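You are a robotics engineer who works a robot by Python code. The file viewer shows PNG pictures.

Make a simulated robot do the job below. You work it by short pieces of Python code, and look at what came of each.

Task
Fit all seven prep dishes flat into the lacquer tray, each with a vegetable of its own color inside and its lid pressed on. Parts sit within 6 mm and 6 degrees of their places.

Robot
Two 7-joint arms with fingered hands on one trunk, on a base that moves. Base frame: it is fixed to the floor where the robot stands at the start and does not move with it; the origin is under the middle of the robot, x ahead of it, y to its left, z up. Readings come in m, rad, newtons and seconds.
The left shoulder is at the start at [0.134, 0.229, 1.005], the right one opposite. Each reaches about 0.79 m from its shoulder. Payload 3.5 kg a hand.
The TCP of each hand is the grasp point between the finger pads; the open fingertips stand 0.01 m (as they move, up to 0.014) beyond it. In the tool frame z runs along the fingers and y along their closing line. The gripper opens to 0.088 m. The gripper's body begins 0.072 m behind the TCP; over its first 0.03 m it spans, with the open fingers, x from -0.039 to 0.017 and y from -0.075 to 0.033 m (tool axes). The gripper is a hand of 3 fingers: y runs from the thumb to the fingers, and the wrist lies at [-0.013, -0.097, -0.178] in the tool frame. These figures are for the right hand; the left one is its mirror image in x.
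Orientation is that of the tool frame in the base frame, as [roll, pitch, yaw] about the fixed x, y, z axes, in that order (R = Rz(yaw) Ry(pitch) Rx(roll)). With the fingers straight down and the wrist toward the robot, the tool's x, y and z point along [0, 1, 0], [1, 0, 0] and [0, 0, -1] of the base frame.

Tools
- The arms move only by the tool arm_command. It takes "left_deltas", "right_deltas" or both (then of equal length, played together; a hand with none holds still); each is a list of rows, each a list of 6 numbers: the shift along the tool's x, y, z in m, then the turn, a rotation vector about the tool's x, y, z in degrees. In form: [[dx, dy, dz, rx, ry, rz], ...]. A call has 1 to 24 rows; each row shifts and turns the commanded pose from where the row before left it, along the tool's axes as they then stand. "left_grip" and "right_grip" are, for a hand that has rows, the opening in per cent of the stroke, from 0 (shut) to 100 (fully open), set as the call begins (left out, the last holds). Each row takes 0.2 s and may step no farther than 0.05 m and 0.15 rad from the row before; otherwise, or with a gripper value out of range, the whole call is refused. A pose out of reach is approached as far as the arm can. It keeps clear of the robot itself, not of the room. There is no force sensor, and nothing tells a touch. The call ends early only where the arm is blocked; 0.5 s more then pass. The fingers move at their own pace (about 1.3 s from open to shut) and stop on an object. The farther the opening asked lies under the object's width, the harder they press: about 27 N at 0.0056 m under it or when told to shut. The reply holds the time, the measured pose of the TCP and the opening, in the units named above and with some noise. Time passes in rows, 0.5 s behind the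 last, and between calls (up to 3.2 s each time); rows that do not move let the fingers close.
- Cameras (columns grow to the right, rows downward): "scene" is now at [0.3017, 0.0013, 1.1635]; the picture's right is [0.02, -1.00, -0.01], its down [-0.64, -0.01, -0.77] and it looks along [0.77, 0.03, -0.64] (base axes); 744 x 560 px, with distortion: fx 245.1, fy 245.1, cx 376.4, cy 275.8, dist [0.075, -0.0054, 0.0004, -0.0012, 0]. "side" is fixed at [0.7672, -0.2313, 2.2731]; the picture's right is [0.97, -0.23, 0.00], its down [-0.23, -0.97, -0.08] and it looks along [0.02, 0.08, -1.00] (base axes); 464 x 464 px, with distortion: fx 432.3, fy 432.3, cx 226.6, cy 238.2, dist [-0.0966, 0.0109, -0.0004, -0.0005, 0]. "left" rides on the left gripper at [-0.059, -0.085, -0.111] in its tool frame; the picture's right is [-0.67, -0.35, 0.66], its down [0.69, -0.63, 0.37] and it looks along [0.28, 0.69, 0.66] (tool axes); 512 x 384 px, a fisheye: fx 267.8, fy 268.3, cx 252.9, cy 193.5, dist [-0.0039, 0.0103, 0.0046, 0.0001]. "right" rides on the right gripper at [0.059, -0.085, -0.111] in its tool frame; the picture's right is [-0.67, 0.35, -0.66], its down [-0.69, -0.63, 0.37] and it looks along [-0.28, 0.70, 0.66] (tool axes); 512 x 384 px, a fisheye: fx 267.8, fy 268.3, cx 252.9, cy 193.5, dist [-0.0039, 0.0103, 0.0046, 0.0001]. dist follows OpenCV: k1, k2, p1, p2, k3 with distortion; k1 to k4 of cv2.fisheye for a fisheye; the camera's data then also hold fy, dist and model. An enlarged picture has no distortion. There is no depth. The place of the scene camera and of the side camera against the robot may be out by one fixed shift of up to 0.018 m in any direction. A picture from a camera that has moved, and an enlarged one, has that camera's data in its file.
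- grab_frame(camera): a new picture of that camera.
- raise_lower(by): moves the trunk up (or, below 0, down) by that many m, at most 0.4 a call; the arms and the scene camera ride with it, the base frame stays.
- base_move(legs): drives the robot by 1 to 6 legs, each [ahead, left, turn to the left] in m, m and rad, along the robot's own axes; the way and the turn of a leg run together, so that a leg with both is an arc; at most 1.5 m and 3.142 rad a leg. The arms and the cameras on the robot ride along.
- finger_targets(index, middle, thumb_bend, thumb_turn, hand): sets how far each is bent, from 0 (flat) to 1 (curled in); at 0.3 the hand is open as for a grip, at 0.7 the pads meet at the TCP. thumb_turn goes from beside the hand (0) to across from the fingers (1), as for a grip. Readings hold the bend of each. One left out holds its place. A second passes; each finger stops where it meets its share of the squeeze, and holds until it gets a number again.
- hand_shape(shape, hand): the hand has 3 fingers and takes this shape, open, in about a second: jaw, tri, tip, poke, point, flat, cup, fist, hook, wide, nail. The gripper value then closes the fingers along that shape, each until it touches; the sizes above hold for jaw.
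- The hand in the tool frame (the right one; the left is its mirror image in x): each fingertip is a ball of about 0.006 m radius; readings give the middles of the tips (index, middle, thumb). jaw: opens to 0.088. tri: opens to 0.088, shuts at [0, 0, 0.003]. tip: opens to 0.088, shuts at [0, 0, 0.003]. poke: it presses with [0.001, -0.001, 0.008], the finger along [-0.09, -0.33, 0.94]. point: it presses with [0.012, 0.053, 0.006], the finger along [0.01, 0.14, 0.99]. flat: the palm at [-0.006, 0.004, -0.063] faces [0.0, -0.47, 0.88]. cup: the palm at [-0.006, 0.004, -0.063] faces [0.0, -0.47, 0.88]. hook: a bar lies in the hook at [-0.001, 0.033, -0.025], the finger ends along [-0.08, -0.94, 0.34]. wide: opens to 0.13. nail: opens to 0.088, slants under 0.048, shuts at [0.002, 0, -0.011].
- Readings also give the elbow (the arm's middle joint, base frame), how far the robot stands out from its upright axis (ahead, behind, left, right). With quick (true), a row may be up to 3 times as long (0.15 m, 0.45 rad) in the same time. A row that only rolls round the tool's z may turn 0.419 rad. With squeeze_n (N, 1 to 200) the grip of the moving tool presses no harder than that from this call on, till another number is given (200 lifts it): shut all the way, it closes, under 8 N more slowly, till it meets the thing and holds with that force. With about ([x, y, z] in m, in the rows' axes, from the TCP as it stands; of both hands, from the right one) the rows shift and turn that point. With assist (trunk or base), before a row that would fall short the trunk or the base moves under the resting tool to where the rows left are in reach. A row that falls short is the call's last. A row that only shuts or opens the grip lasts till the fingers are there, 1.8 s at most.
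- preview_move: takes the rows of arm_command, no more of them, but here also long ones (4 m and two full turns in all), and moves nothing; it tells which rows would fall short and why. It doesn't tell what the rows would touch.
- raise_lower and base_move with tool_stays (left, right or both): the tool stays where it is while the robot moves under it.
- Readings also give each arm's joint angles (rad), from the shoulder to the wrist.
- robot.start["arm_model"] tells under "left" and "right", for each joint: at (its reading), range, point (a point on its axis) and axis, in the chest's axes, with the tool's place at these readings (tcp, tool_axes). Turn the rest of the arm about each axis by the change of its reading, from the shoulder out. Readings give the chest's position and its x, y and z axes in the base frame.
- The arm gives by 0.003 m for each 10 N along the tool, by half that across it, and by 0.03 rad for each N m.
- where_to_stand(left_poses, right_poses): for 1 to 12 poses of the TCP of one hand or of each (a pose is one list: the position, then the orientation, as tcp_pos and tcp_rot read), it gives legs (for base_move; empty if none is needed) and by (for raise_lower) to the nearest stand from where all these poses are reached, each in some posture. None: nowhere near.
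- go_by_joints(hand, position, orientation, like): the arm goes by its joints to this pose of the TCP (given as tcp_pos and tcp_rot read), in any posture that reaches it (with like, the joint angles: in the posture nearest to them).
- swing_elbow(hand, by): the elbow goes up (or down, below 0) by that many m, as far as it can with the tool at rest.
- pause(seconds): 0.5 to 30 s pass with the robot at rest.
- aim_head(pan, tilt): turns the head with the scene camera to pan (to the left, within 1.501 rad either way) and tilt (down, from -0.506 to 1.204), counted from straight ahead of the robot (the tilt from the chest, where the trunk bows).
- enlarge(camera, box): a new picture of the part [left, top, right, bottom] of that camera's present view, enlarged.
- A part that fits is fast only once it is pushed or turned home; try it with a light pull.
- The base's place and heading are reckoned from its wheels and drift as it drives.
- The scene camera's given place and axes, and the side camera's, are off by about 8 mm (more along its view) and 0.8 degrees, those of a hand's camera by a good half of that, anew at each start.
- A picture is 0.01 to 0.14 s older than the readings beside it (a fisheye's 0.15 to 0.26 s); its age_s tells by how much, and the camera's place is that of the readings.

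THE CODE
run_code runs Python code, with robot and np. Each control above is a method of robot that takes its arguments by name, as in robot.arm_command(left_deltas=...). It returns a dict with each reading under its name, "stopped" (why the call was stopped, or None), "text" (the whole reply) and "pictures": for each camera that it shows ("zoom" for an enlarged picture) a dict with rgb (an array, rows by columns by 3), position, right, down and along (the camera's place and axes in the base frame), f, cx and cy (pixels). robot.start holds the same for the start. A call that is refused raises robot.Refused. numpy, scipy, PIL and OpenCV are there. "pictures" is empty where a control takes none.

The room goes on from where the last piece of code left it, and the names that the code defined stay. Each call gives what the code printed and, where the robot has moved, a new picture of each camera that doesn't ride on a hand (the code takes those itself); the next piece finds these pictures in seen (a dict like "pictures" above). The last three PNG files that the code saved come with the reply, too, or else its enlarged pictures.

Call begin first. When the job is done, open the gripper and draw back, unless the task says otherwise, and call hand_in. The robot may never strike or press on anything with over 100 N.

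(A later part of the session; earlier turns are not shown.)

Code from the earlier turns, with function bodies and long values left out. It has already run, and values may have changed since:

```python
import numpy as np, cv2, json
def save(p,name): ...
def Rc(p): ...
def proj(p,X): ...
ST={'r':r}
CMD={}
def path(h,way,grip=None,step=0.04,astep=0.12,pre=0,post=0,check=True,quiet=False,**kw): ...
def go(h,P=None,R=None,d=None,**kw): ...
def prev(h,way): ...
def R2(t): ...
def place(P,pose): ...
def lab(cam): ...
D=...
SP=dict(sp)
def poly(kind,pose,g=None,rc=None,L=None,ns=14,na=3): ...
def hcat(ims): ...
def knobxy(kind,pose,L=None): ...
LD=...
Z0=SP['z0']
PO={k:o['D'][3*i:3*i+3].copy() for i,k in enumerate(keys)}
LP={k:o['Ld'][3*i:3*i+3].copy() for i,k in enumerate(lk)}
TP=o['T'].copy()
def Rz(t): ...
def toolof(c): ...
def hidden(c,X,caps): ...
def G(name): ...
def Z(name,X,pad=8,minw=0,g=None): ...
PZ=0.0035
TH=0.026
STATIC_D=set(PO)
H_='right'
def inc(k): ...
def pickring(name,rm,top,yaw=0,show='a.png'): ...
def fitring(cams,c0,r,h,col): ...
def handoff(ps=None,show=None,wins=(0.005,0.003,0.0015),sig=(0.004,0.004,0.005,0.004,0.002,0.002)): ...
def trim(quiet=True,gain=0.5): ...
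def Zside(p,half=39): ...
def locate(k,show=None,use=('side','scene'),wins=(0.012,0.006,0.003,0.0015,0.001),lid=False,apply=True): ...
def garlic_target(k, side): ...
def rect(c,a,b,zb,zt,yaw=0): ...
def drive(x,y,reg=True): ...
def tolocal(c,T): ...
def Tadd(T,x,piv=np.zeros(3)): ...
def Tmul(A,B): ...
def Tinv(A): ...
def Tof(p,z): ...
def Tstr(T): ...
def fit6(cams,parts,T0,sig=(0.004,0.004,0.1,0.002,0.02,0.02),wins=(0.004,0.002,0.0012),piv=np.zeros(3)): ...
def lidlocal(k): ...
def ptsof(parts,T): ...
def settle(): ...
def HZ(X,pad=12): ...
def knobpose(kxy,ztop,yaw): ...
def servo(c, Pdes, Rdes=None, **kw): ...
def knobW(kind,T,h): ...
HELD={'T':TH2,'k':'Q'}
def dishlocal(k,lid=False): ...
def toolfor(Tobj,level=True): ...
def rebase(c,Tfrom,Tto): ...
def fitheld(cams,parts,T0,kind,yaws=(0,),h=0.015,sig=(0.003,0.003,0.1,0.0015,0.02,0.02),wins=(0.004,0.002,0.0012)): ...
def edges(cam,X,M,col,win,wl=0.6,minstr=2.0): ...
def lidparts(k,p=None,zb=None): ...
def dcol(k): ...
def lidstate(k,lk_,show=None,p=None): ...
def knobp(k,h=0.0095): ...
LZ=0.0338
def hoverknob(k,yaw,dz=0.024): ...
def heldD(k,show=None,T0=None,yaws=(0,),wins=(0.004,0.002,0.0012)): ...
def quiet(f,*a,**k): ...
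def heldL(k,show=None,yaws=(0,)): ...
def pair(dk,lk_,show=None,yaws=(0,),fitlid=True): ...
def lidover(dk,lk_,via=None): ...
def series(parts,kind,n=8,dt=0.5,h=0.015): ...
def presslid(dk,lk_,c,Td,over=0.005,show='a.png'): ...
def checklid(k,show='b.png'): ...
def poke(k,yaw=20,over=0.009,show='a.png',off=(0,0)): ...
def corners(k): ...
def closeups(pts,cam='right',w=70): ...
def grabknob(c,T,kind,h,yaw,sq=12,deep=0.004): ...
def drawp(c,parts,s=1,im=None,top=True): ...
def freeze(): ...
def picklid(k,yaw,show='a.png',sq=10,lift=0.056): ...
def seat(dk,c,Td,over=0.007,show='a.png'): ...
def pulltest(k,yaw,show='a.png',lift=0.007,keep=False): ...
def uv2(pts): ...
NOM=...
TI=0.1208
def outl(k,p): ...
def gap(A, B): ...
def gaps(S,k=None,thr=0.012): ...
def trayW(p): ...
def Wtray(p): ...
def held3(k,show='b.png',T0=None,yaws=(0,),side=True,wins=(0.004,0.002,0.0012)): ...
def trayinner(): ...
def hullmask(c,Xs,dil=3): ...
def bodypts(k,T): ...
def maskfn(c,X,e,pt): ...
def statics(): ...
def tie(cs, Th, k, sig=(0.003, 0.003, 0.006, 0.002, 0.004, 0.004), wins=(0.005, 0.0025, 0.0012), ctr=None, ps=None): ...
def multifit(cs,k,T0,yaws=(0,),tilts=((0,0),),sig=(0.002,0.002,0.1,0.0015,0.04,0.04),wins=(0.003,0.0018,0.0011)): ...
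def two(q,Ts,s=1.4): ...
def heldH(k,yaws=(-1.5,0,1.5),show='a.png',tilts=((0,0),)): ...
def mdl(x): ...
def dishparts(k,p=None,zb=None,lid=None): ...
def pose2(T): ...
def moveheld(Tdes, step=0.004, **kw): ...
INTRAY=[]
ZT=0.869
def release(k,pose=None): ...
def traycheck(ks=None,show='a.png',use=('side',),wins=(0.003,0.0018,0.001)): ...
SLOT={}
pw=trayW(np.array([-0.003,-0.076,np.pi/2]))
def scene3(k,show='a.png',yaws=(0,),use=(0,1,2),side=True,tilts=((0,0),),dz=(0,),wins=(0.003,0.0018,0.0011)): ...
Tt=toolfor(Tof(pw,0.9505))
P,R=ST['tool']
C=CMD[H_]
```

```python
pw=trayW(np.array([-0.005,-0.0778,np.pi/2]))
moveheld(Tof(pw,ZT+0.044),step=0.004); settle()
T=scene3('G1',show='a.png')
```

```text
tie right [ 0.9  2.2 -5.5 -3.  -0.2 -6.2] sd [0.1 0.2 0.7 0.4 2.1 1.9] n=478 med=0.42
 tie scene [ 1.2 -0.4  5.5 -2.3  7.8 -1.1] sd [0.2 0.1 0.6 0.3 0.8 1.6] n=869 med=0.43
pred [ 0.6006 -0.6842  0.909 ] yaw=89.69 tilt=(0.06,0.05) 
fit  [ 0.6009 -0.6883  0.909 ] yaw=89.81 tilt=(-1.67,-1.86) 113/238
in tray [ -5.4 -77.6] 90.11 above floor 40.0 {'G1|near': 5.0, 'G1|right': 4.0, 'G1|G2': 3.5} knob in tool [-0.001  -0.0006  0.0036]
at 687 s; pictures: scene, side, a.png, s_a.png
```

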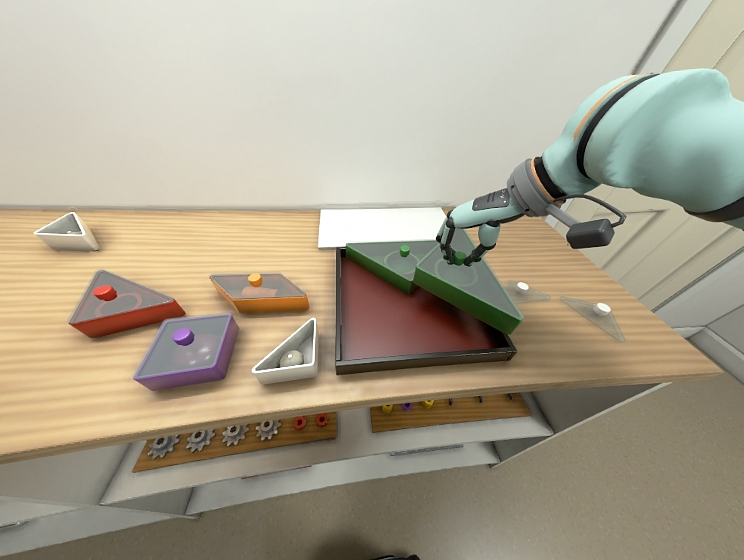

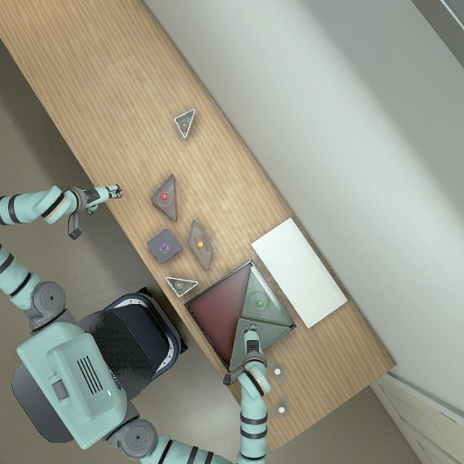

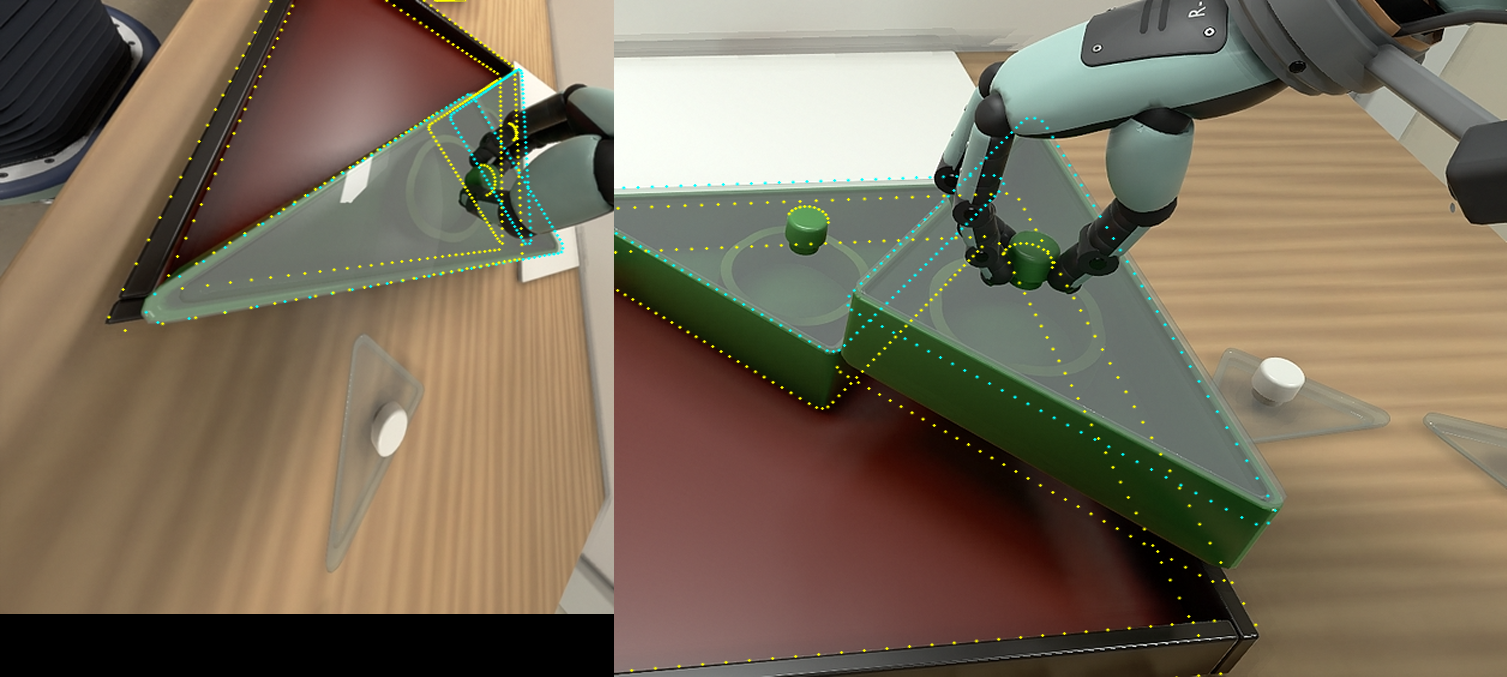

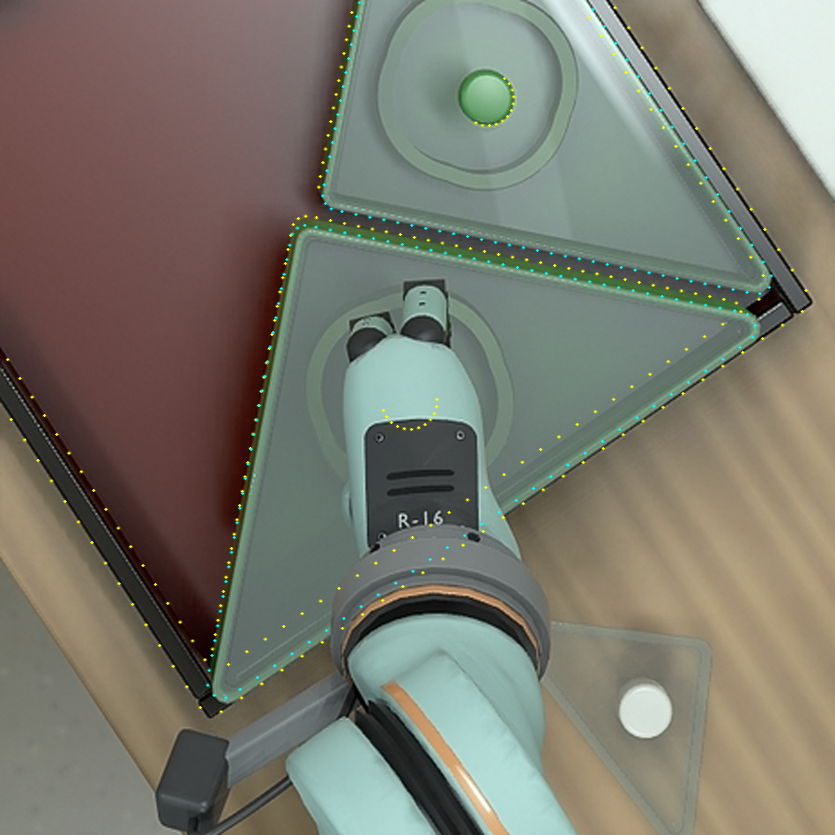

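```python
def trayinner():
    s=np.linspace(-TI+0.006,TI-0.006,30); P=[];N=[]
    for a in range(4):
        R=R2(a*np.pi/2+TP[2]); P.append(np.c_[np.full(30,TI),s]@R.T+TP[:2]); N.append(np.tile(R@[-1,0],(30,1)))
    return [dict(P=np.concatenate(P),N=np.concatenate(N),zb=0.8683,zt=Z0+TH,b=0.0003,wl=0.6,minstr=3,inner=True,w=0.5)]
def scene3(k,show='a.png',yaws=(0,),side=True,tilts=((0,0),),dz=(0,),wins=(0.004,0.0022,0.0012),Tg=None,hand=True):
    g=G(H_); T0=Tmul(toolof(g),HELD['T']) if Tg is None else Tg; ps=dishlocal(k,True); X=ptsof(ps,T0)
    c=HZ(X,30); s=G('scene'); c2=Z('scene',X,24,90); zs=Zside(T0[0]+[0,0,0.03],46)
    c2t,st=tie([c2,s],T0,k); o=[]
    for d in dz: o+=multifit([c2t,zs],k,(T0[0]+[0,0,d],T0[1]),yaws,tilts,sig=(0.002,0.002,0.04,0.002,0.04,0.04),wins=wins)
    o=max(o,key=lambda a:a[0]); T=o[2]; VI,PI,r=ST['res']
    print('pred',Tstr(T0),'\nfit ',Tstr(T),'%.0f/%d'%o[:2])
    HELD['T']=Tmul(Tinv(toolof(c)),T); cs=[c,c2t,zs]; ST['cs']=cs; ST['tool']=toolof(c)
    p=Wtray(pose2(T)); S={j:Wtray(PO[j]) for j in INTRAY}; S[k]=p
    print('in tray',(p[:2]*1000).round(1),'%.2f'%np.degrees(p[2]),'above floor %.1f'%((T[0][2]-ZT)*1000),gaps(S,k),'knob in tool',knobW(D[k][0],HELD['T'],0.049).round(4))
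    if show:
        save(hcat([cv2.resize(c['rgb'],None,fx=1.2,fy=1.2),drawp(tolocal(c2t,T),ps,1.2)]),show)
        if side: save(drawp(tolocal(zs,T),ps,1.8),'s_'+show)
    return T
T=scene3('G1',Tg=Tof(pw,ZT+0.044),tilts=((0,0),(2,0),(0,1.5)),dz=(0,0.002))
```

```text
tie scene [ 0.4 -0.3  1.5 -1.2  1.9  3.7] sd [0.2 0.1 0.6 0.3 0.7 1.5] n=870 med=0.61
pred [ 0.6014 -0.6885  0.913 ] yaw=89.70 tilt=(0.00,0.00) 
fit  [ 0.6008 -0.6884  0.9141] yaw=89.89 tilt=(-0.14,0.14) 161/248
in tray [ -5.6 -77.7] 90.19 above floor 45.1 {'G1|near': 4.9, 'G1|right': 3.7, 'G1|G2': 3.5} knob in tool [-0.0027  0.0012  0.0014]
at 687 s; pictures: a.png, s_a.png
```

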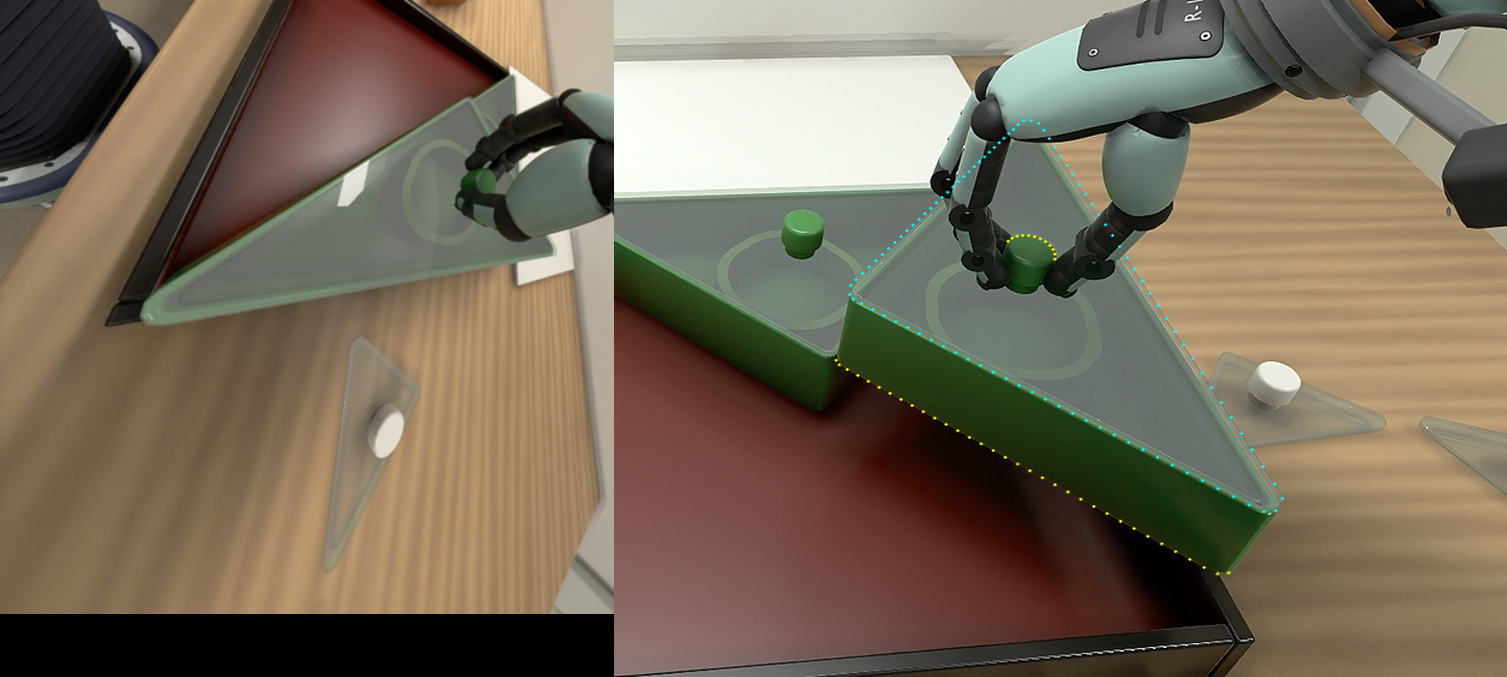

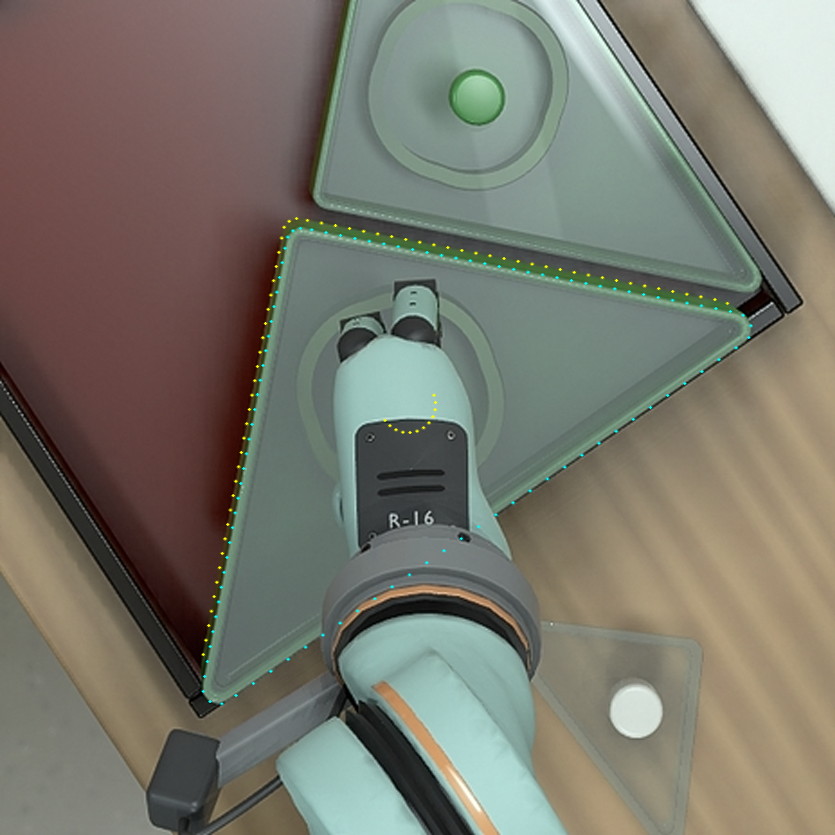

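```python
moveheld(Tof(pw,ZT+0.003),step=0.003); settle()
T=scene3('G1')
```

```text
tie scene [ 1.4 -0.2  6.  -2.4  8.2 -0.4] sd [0.2 0.1 0.5 0.3 0.8 1.6] n=880 med=0.44
pred [ 0.6024 -0.6883  0.8704] yaw=89.89 tilt=(-0.22,0.14) 
fit  [ 0.6005 -0.6918  0.875 ] yaw=89.84 tilt=(-5.21,1.09) 116/200
in tray [ -5.8 -81.2] 90.14 above floor 6.0 {'G1|near': 4.6, 'G1|right': 0.3, 'G1|G2': 6.2} knob in tool [-0.0019  0.0011 -0.0023]
at 691 s; pictures: scene, side, a.png, s_a.png
```

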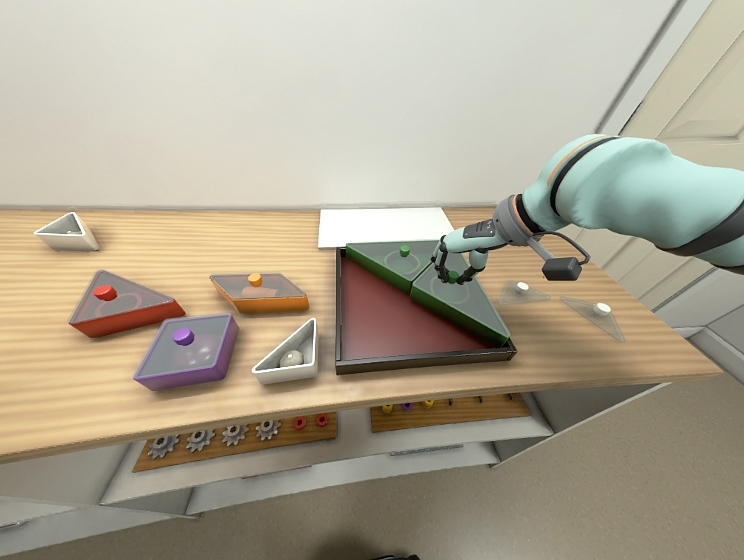

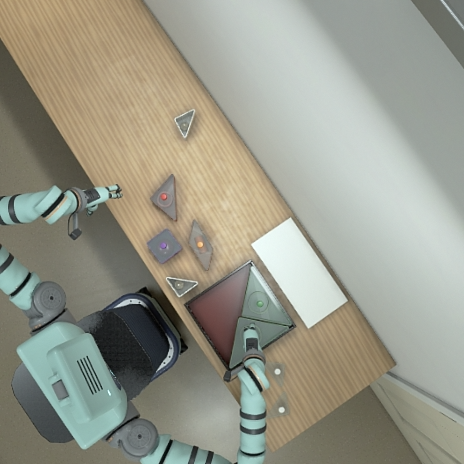

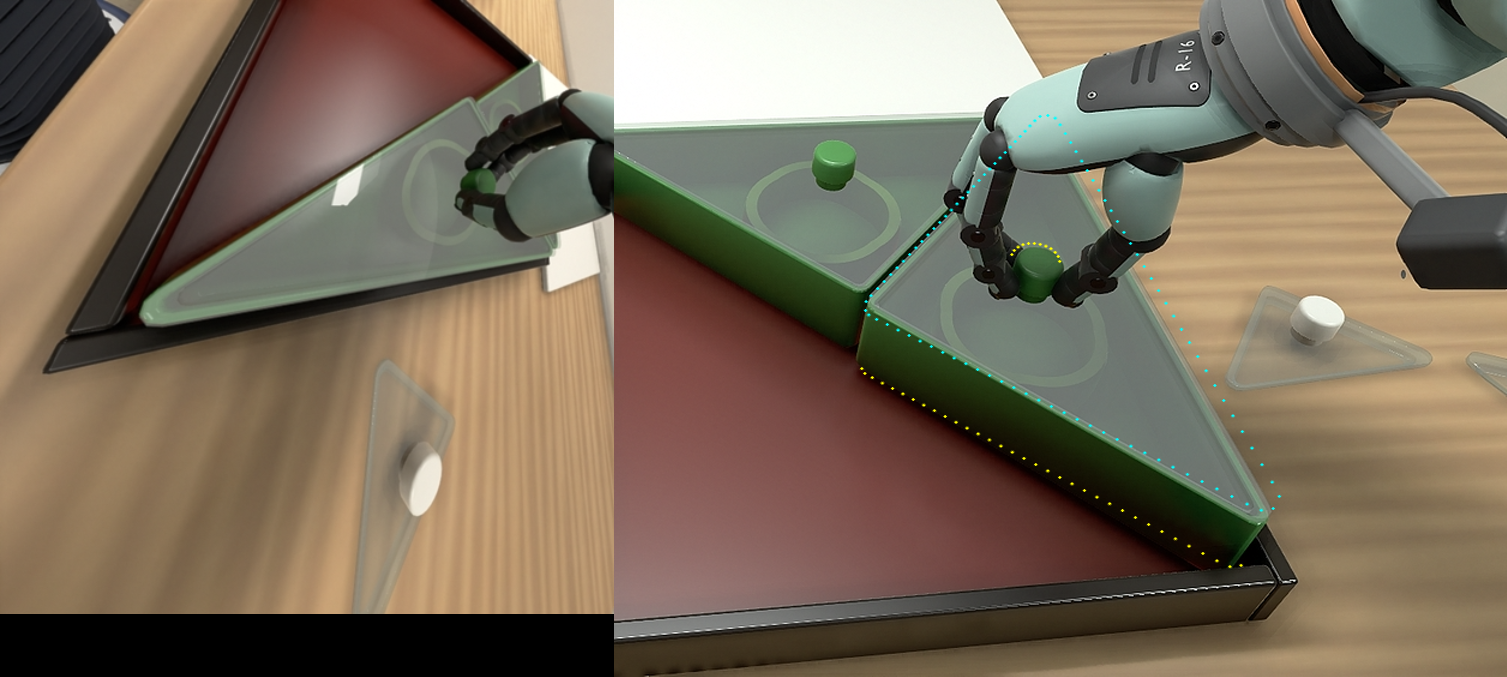

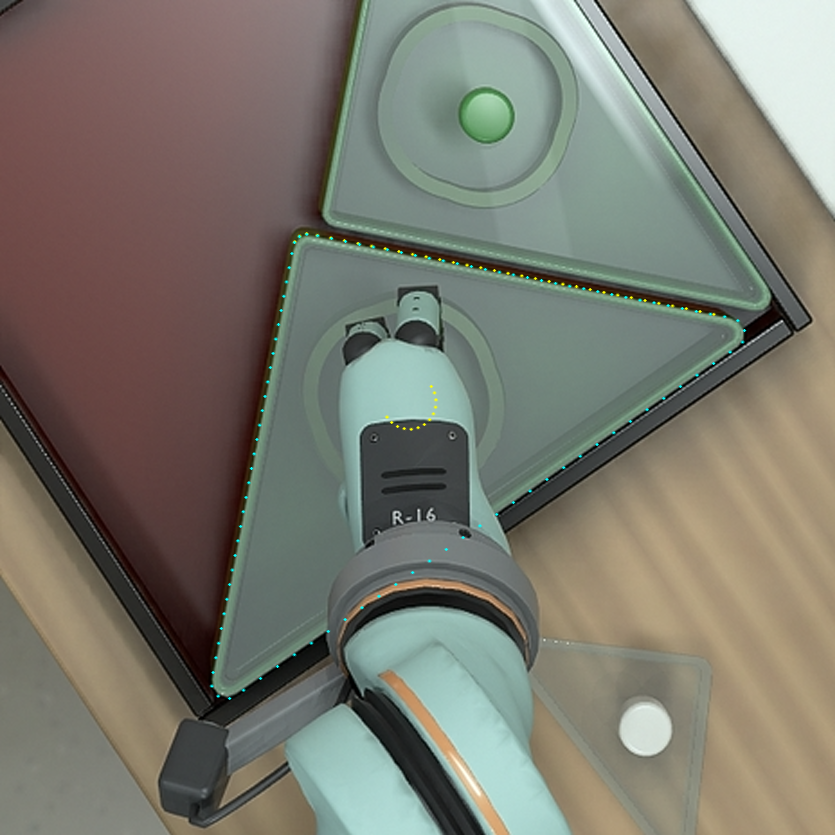

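```python
def side3(k,Tg=None,show='s.png',wins=(0.003,0.0018,0.001),yaws=(0,),half=46):
    g=G(H_); Tg=Tmul(ST['tool'],HELD['T']) if Tg is None else Tg; ps=dishlocal(k,True); zs=Zside(Tg[0]+[0,0,0.03],half)
    o=multifit([zs],k,Tg,yaws,sig=(0.003,0.003,0.04,0.0001,0.0005,0.0005),wins=wins)[0]; T=o[2]
    ST['tool']=toolof(g); HELD['T']=Tmul(Tinv(ST['tool']),T)
    p=Wtray(pose2(T)); S={j:Wtray(PO[j]) for j in INTRAY}; S[k]=p
    print('side',Tstr(T),'%.0f/%d'%o[:2],'in tray',(p[:2]*1000).round(1),'%.2f'%np.degrees(p[2]),gaps(S,k))
    if show: save(drawp(tolocal(zs,T),ps,1.8),show)
    return T
T=side3('G1',Tof(pw,ZT+0.003),show=None)
pw=trayW(np.array([0.0003,-0.0812,np.pi/2]))
moveheld(Tof(pw+[-0.002,0,0],ZT+0.002),step=0.002); moveheld(Tof(pw,ZT+0.0015),step=0.0015); settle()
T=side3('G1')
```

```text
side [ 0.6014 -0.689   0.872 ] yaw=89.96 tilt=(-0.01,-0.00) 58/116 in tray [ -4.9 -78.3] 90.26 {'G1|near': 5.6, 'G1|right': 2.9, 'G1|G2': 3.4}
side [ 0.6055 -0.6928  0.8705] yaw=90.55 tilt=(-0.01,0.00) 32/136 in tray [ -0.8 -82.1] 90.85 {'G1|far': 10.7, 'G1|near': 10.0, 'G1|right': -1.9, 'G1|G2': 2.1}
at 693 s; pictures: scene, side, s.png
```

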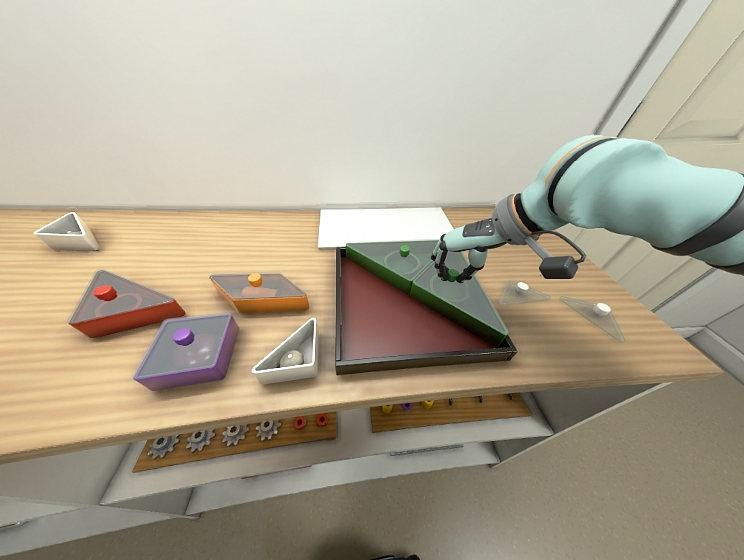

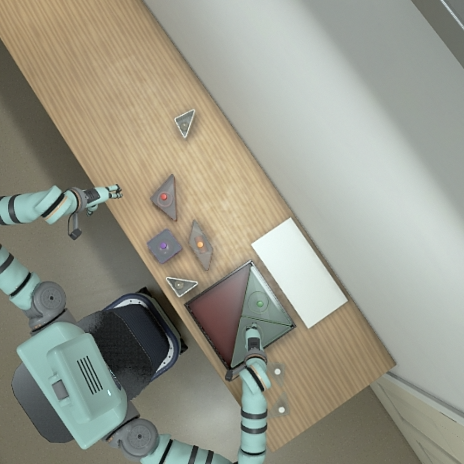

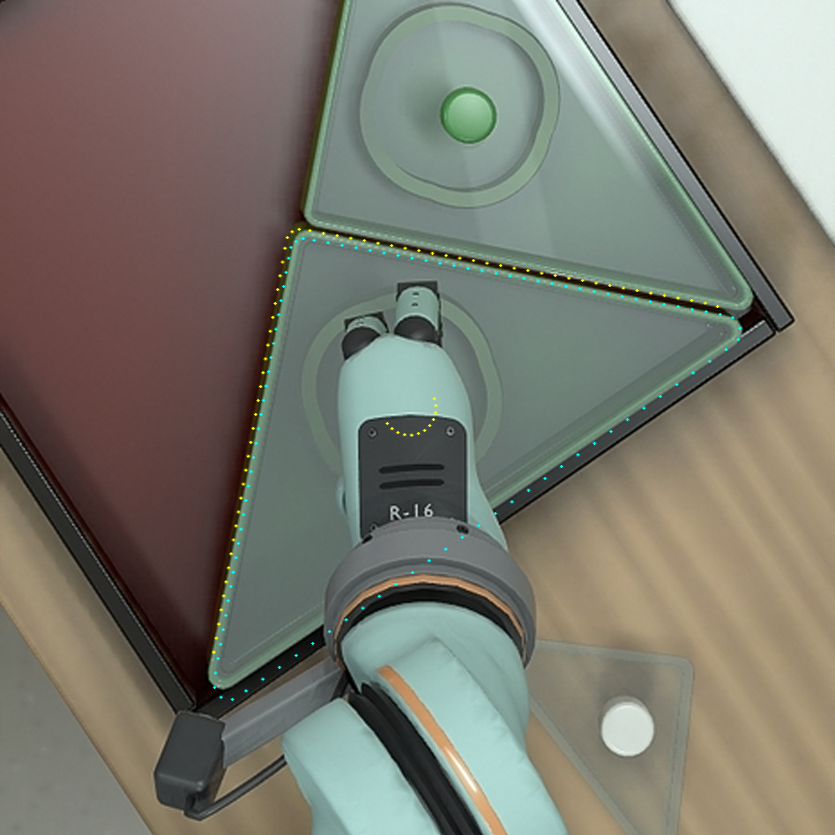

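```python
def sidefit(zs,k,p0,ztop,rng=0.004,arng=2.0,lg=None):
    kind=D[k][0]; P,N=poly(kind,np.zeros(3),g=SP['g'] if lg is None else lg,ns=40,na=4); L=cv2.GaussianBlur(lab(zs)[...,0].astype(np.float32),(0,0),0.6)
    Xw=np.c_[place(P,p0),np.full(len(P),ztop)]; ok=~hidden(zs,Xw,zs.get('caps',[])); P,N=P[ok],N[ok]
    u0=proj(zs,np.array([np.r_[p0[:2],ztop],np.r_[p0[:2]+[0.1,0],ztop],np.r_[p0[:2]+[0,0.1],ztop],np.r_[p0[:2]+[-0.1,-0.1],ztop]]))
    Hm=cv2.getPerspectiveTransform(np.float32([[0,0],[100,0],[0,100],[-100,-100]]),np.float32(u0))
    def smp(Q):
        h=np.concatenate([Q*1000,np.ones(Q.shape[:-1]+(1,))],-1)@Hm.T; uv=(h[...,:2]/h[...,2:]).astype(np.float32)
        return cv2.remap(L,uv[...,0],uv[...,1],cv2.INTER_LINEAR)
    def sc(ds,a):
        R=R2(p0[2]+a); Pi=(P-0.0006*N)@R.T; Po=(P+0.0006*N)@R.T
        d=smp(Pi[None]+ds[:,None])-smp(Po[None]+ds[:,None]); return np.clip(d,-5,25).mean(1)
    best=(-1e9,np.zeros(2),0.)
    for r_,st_,ar,ast in ((rng,0.0005,arng,0.4),(0.0005,0.0001,0.4,0.08)):
        g=np.arange(-r_,r_+1e-9,st_); ds=np.stack(np.meshgrid(g,g),-1).reshape(-1,2)+best[1]; a0=best[2]; best=(-1e9,)+best[1:]
        for a in a0+np.radians(np.arange(-ar,ar+1e-9,ast)):
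            s=sc(ds,a); i=s.argmax()
            if s[i]>best[0]: best=(float(s[i]),ds[i],a)
    return np.r_[p0[:2]+best[1],p0[2]+best[2]],best[0],int(ok.sum())
LT=LZ+PZ+0.0005
def drawout(zs,items,s=2):
    im=cv2.resize(zs['rgb'],None,fx=s,fy=s,interpolation=cv2.INTER_CUBIC)
    for k,p,z in items:
        P,N=poly(D[k][0],p,ns=14,na=3)
        for u in (proj(zs,np.c_[P,np.full(len(P),z)])+0.5)*s-0.5: cv2.circle(im,tuple(np.round(u*16).astype(int)),16,(255,255,0),-1,cv2.LINE_AA,4)
    return im
zs=Zside(np.r_[T[0][:2]+[0.02,0.02],0.9],50); it=[]
for k,p0,z in (('G2',PO['G2'],ZT),('G1',pw,ZT+0.0015)):
    for lg in (0.0005,0.0009,0.0013,0.0017):
        p,s_,n=sidefit(zs,k,p0,z+LT,lg=lg); q=Wtray(p); print(k,lg,(q[:2]*1000).round(1),'%.2f'%np.degrees(q[2]),'%.1f'%s_,n)
    it.append((k,sidefit(zs,k,p0,z+LT)[0],z+LT))
save(drawout(zs,it),'s.png')
```

```text
G2 0.0005 [82.5 -1.7] 179.54 13.1 132
G2 0.0009 [81.5 -1.7] 179.86 17.6 132
G2 0.0013 [81.6 -1.8] 179.94 18.8 132
G2 0.0017 [81.5 -1.9] 180.10 16.4 132
G1 0.0005 [  0.4 -80.5] 89.84 21.4 101
G1 0.0009 [  0.4 -80.1] 89.60 22.8 102
G1 0.0013 [  0.2 -79.9] 89.52 22.1 102
G1 0.0017 [  0.3 -79.3] 89.44 19.9 102
at 693 s; pictures: s.png
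```

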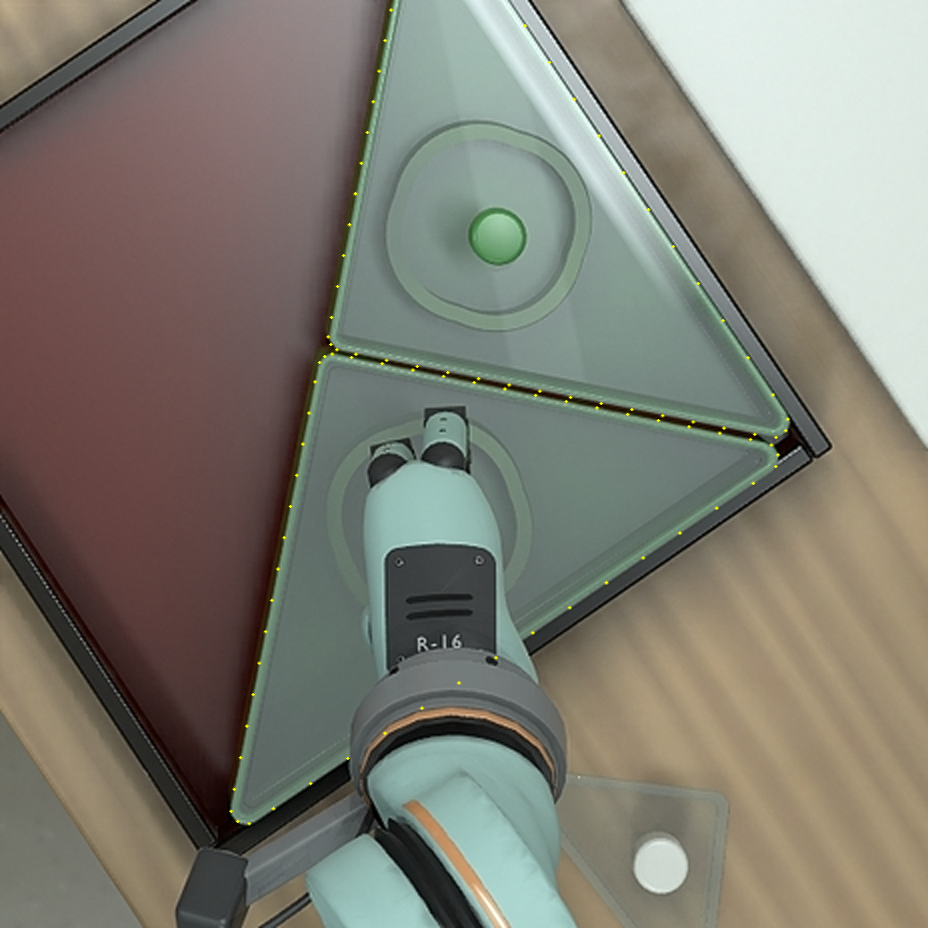

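```python
def side3(k,Tg=None,show='s.png',rng=0.004,arng=2.0,half=46):
    g=G(H_); Tg=Tmul(ST['tool'],HELD['T']) if Tg is None else Tg; zs=Zside(Tg[0]+[0,0,0.03],half)
    top=Tg[0]+Tg[1]@[0,0,LT]; p0=np.r_[top[:2],pose2(Tg)[2]]
    p,s_,n=sidefit(zs,k,p0,top[2],rng,arng,lg=0.0011); R=Rz(p[2]-p0[2])@Tg[1]; T=(np.r_[p[:2],top[2]]-R@[0,0,LT],R)
    ST['tool']=toolof(g); HELD['T']=Tmul(Tinv(ST['tool']),T)
    q=Wtray(pose2(T)); S={j:Wtray(PO[j]) for j in INTRAY}; S[k]=q
    print('side',Tstr(T),'score %.1f/%d'%(s_,n),'in tray',(q[:2]*1000).round(1),'%.2f'%np.degrees(q[2]),gaps(S,k))
    if show: save(drawout(zs,[(k,p,top[2])]+[(j,PO[j],ZT+LT) for j in INTRAY],1.8),show)
    return T
def traycheck(ks=None,show='a.png',rng=0.004,arng=2.0):
    G(H_); zs=Zside(np.r_[TP[:2],Z0+0.03],58)
    for k in ks or INTRAY:
        z=Zside(np.r_[PO[k][:2],Z0+0.04],42); p,s_,n=sidefit(z,k,PO[k],ZT+LT,rng,arng,lg=0.0011)
        q=Wtray(p); nm=NOM[SLOT.get(k,k)]; print(k,(q[:2]*1000).round(1),'%.1f'%np.degrees(q[2]),'off nominal',((q-nm)[:2]*1000).round(1),'moved',((p-PO[k])[:2]*1000).round(1),'score %.0f/%d'%(s_,n))
        if n>50: PO[k]=p
    print(gaps({j:Wtray(PO[j]) for j in INTRAY},thr=0.008))
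    if show: save(drawout(zs,[(j,PO[j],ZT+LT) for j in INTRAY],2.2),show)
T=side3('G1',Tof(pw,ZT+0.0015),show=None)
moveheld(Tof(trayW(np.array([0.0002,-0.0818,np.pi/2])),ZT+0.0012),step=0.001); moveheld(Tof(trayW(np.array([0.0002,-0.0818,np.pi/2])),ZT-0.001),step=0.001); settle()
T=side3('G1',Tof(trayW(np.array([0.0002,-0.0816,np.pi/2])),ZT),show=None)
release('G1',pose2(T))
traycheck()
```

```text
side [ 0.6064 -0.6909  0.8705] yaw=89.22 tilt=(0.00,0.00) score 23.2/102 in tray [  0.1 -80.2] 89.52 {'G1|far': 10.5, 'G1|near': 10.1, 'G1|right': 0.7, 'G1|G2': 1.3}
side [ 0.6065 -0.6925  0.869 ] yaw=89.62 tilt=(0.00,0.00) score 23.3/104 in tray [  0.2 -81.8] 89.92 {'G1|far': 10.2, 'G1|near': 10.5, 'G1|right': -0.2, 'G1|G2': 2.7}
grip 38 w 0.0357 tips [[0.0071, 0.0255, 0.0035], [-0.0068, 0.0236, 0.0031], [-0.0006, -0.023, 0.0029]]
G2 [81.5 -2. ] 179.9 off nominal [ 1.5 -2. ] moved [-0.3  0.2] score 24/132
G1 [  0.1 -82. ] 90.0 off nominal [ 0.1 -2. ] moved [-0.1 -0.2] score 24/107
{'G2|far': 0.2, 'G1|right': -0.3, 'G1|G2': 2.7}
at 700 s; pictures: scene, side, a.png
```

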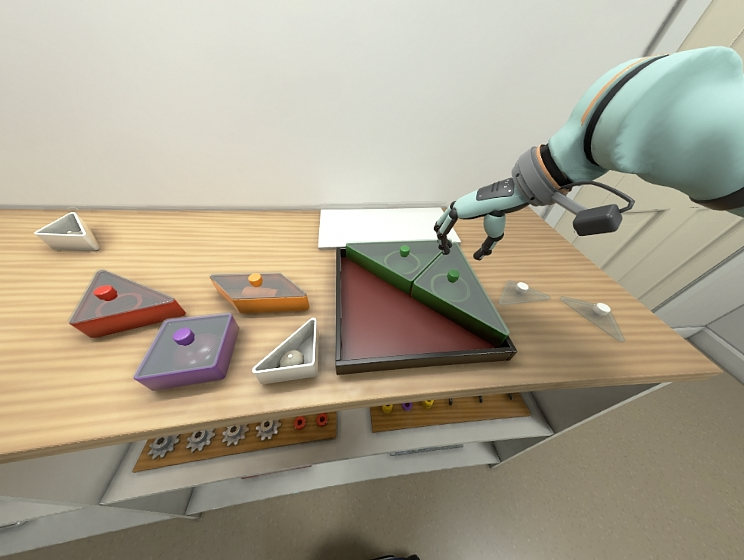

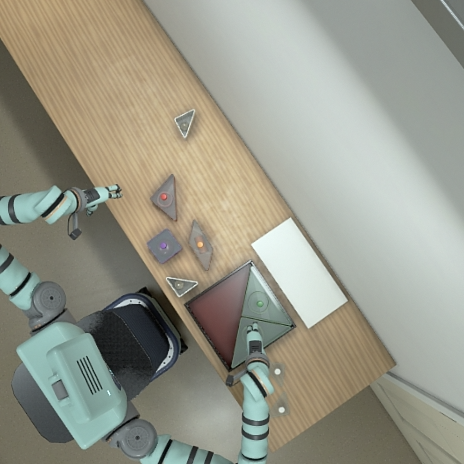

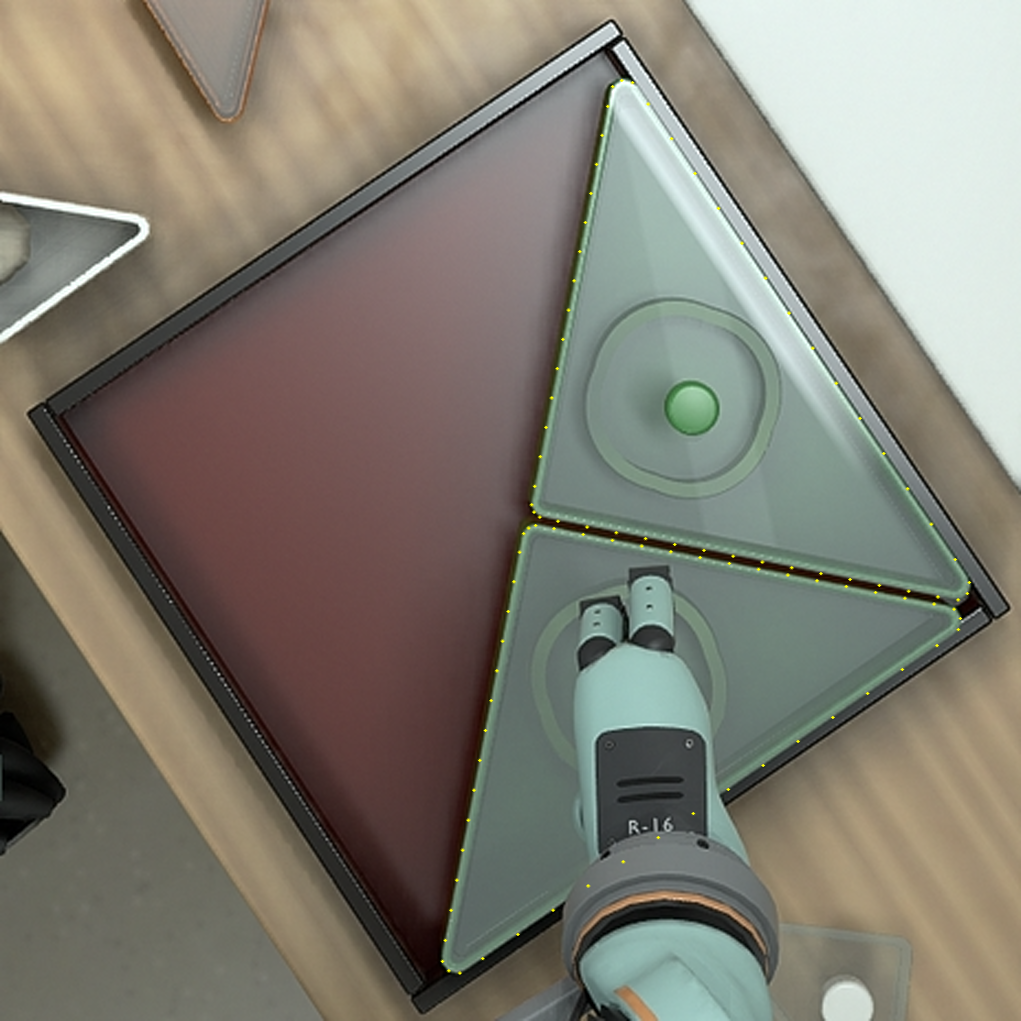

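```python
go(H_,[0.58,-0.74,0.985],45,quiet=True)
drive(0.03,-0.66)
quiet(locate,'Wb',lid=True,wins=(0.004,0.002,0.001),show='a.png')
kq=knobxy(LD['Wb'][0],LP['Wb']); print(kq)
print(prev(H_,[(np.r_[kq,0.965],50),(np.r_[kq,0.878],50)])[:300])
```

```text
register scene d(mm,mrad)= [-0.7 -3.2 -2.5  0.3  0.2 -1.6] n=2012 med=0.39
base [ 0.0317 -0.6582  0.0176]
locate Wb [ 0.5462 -0.9261] -69.24 deg moved [-0.3 -0. ] -0.22 n=123 med=0.12
[ 0.5479 -0.9306]
every row is in reach
right fingertips at the last pose, as now bent (base frame): [[0.868, -0.609, 0.876], [0.883, -0.612, 0.876], [0.864, -0.655, 0.877]]
at 703 s; pictures: scene, side, a.png
```

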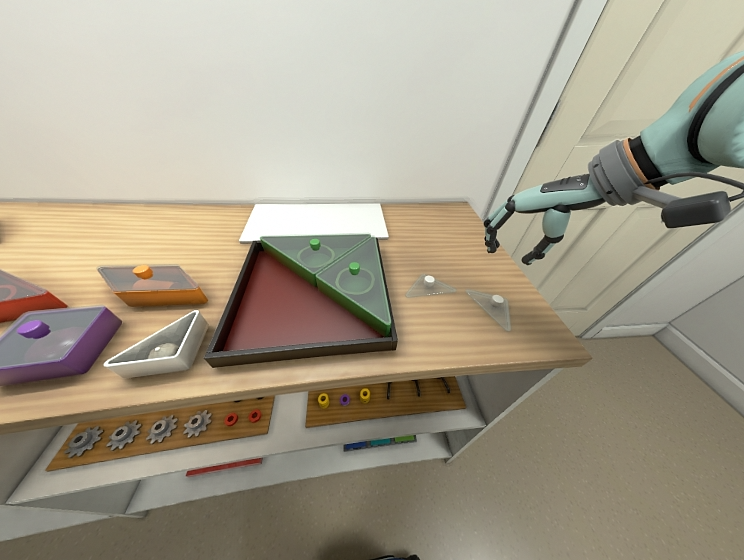

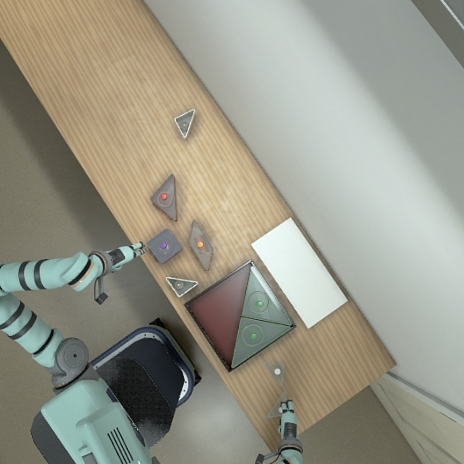

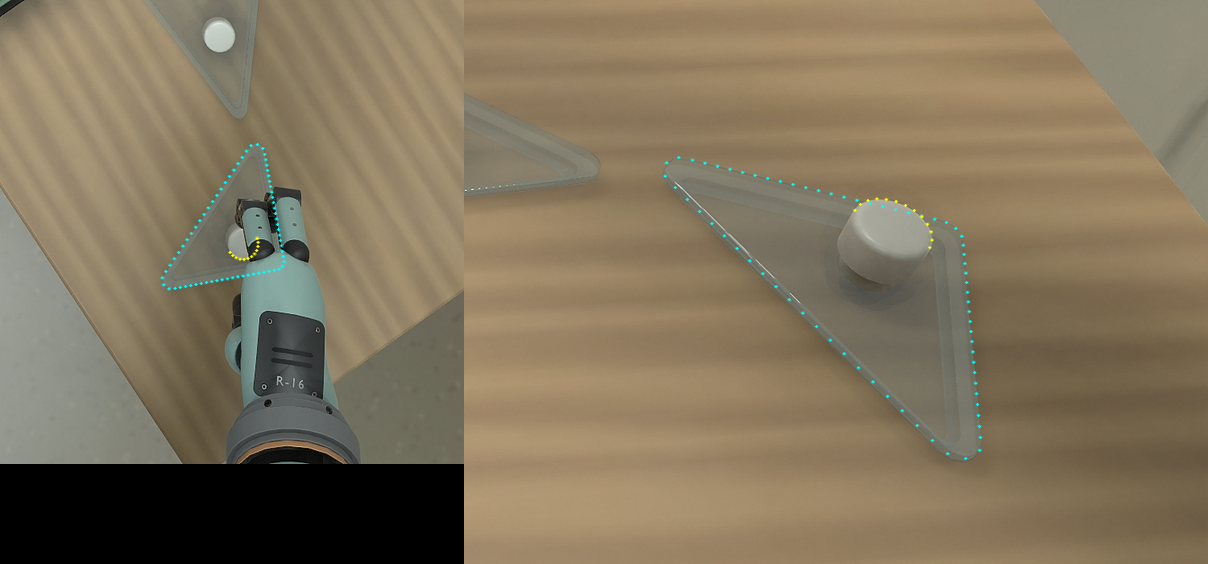

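```python
print(prev(H_,[(np.r_[kq,0.965],68),(np.r_[kq,0.878],68)])[:60])
c,T=quiet(picklid,'Wb',68)
```

```text
every row is in reach
right fingertips at the last pose, as 
lid seen [ 0.5452 -0.9268  0.8643] yaw=-69.31 tilt=(0.01,-0.01) n=54 med=0.10
right t=706.8 P=[ 0.5459 -0.9307  0.8819] yaw=68.2 tilt=0.3 err=[ 1.1 -0.2  1.2] w=0.0371 q=[ 1.05  1.54 -0.7   1.86  2.34 -1.23 -0.33] elb=[ 0.27 -1.17  1.06]
grip 0 w 0.0121 tips [[0.0076, 0.0085, 0.003], [-0.0077, 0.0129, 0.0032], [-0.0006, -0.0135, 0.0025]]
freeze fingers [0.68, 0.64, 0.64, 1.0] [[0.0081, 0.0092, 0.0031], [-0.0074, 0.0117, 0.0022], [-0.0006, -0.0135, 0.0025]]
held [ 0.5454 -0.9264  0.9221] yaw=-68.49 tilt=(-0.42,1.49) n=38 med=0.05 
head [ 0.5451 -0.9248  0.9213] yaw=-67.67 tilt=(-3.14,0.13) knob top in tool [-0.003  -0.0016 -0.0034]
at 712 s; pictures: scene, side, a.png
```

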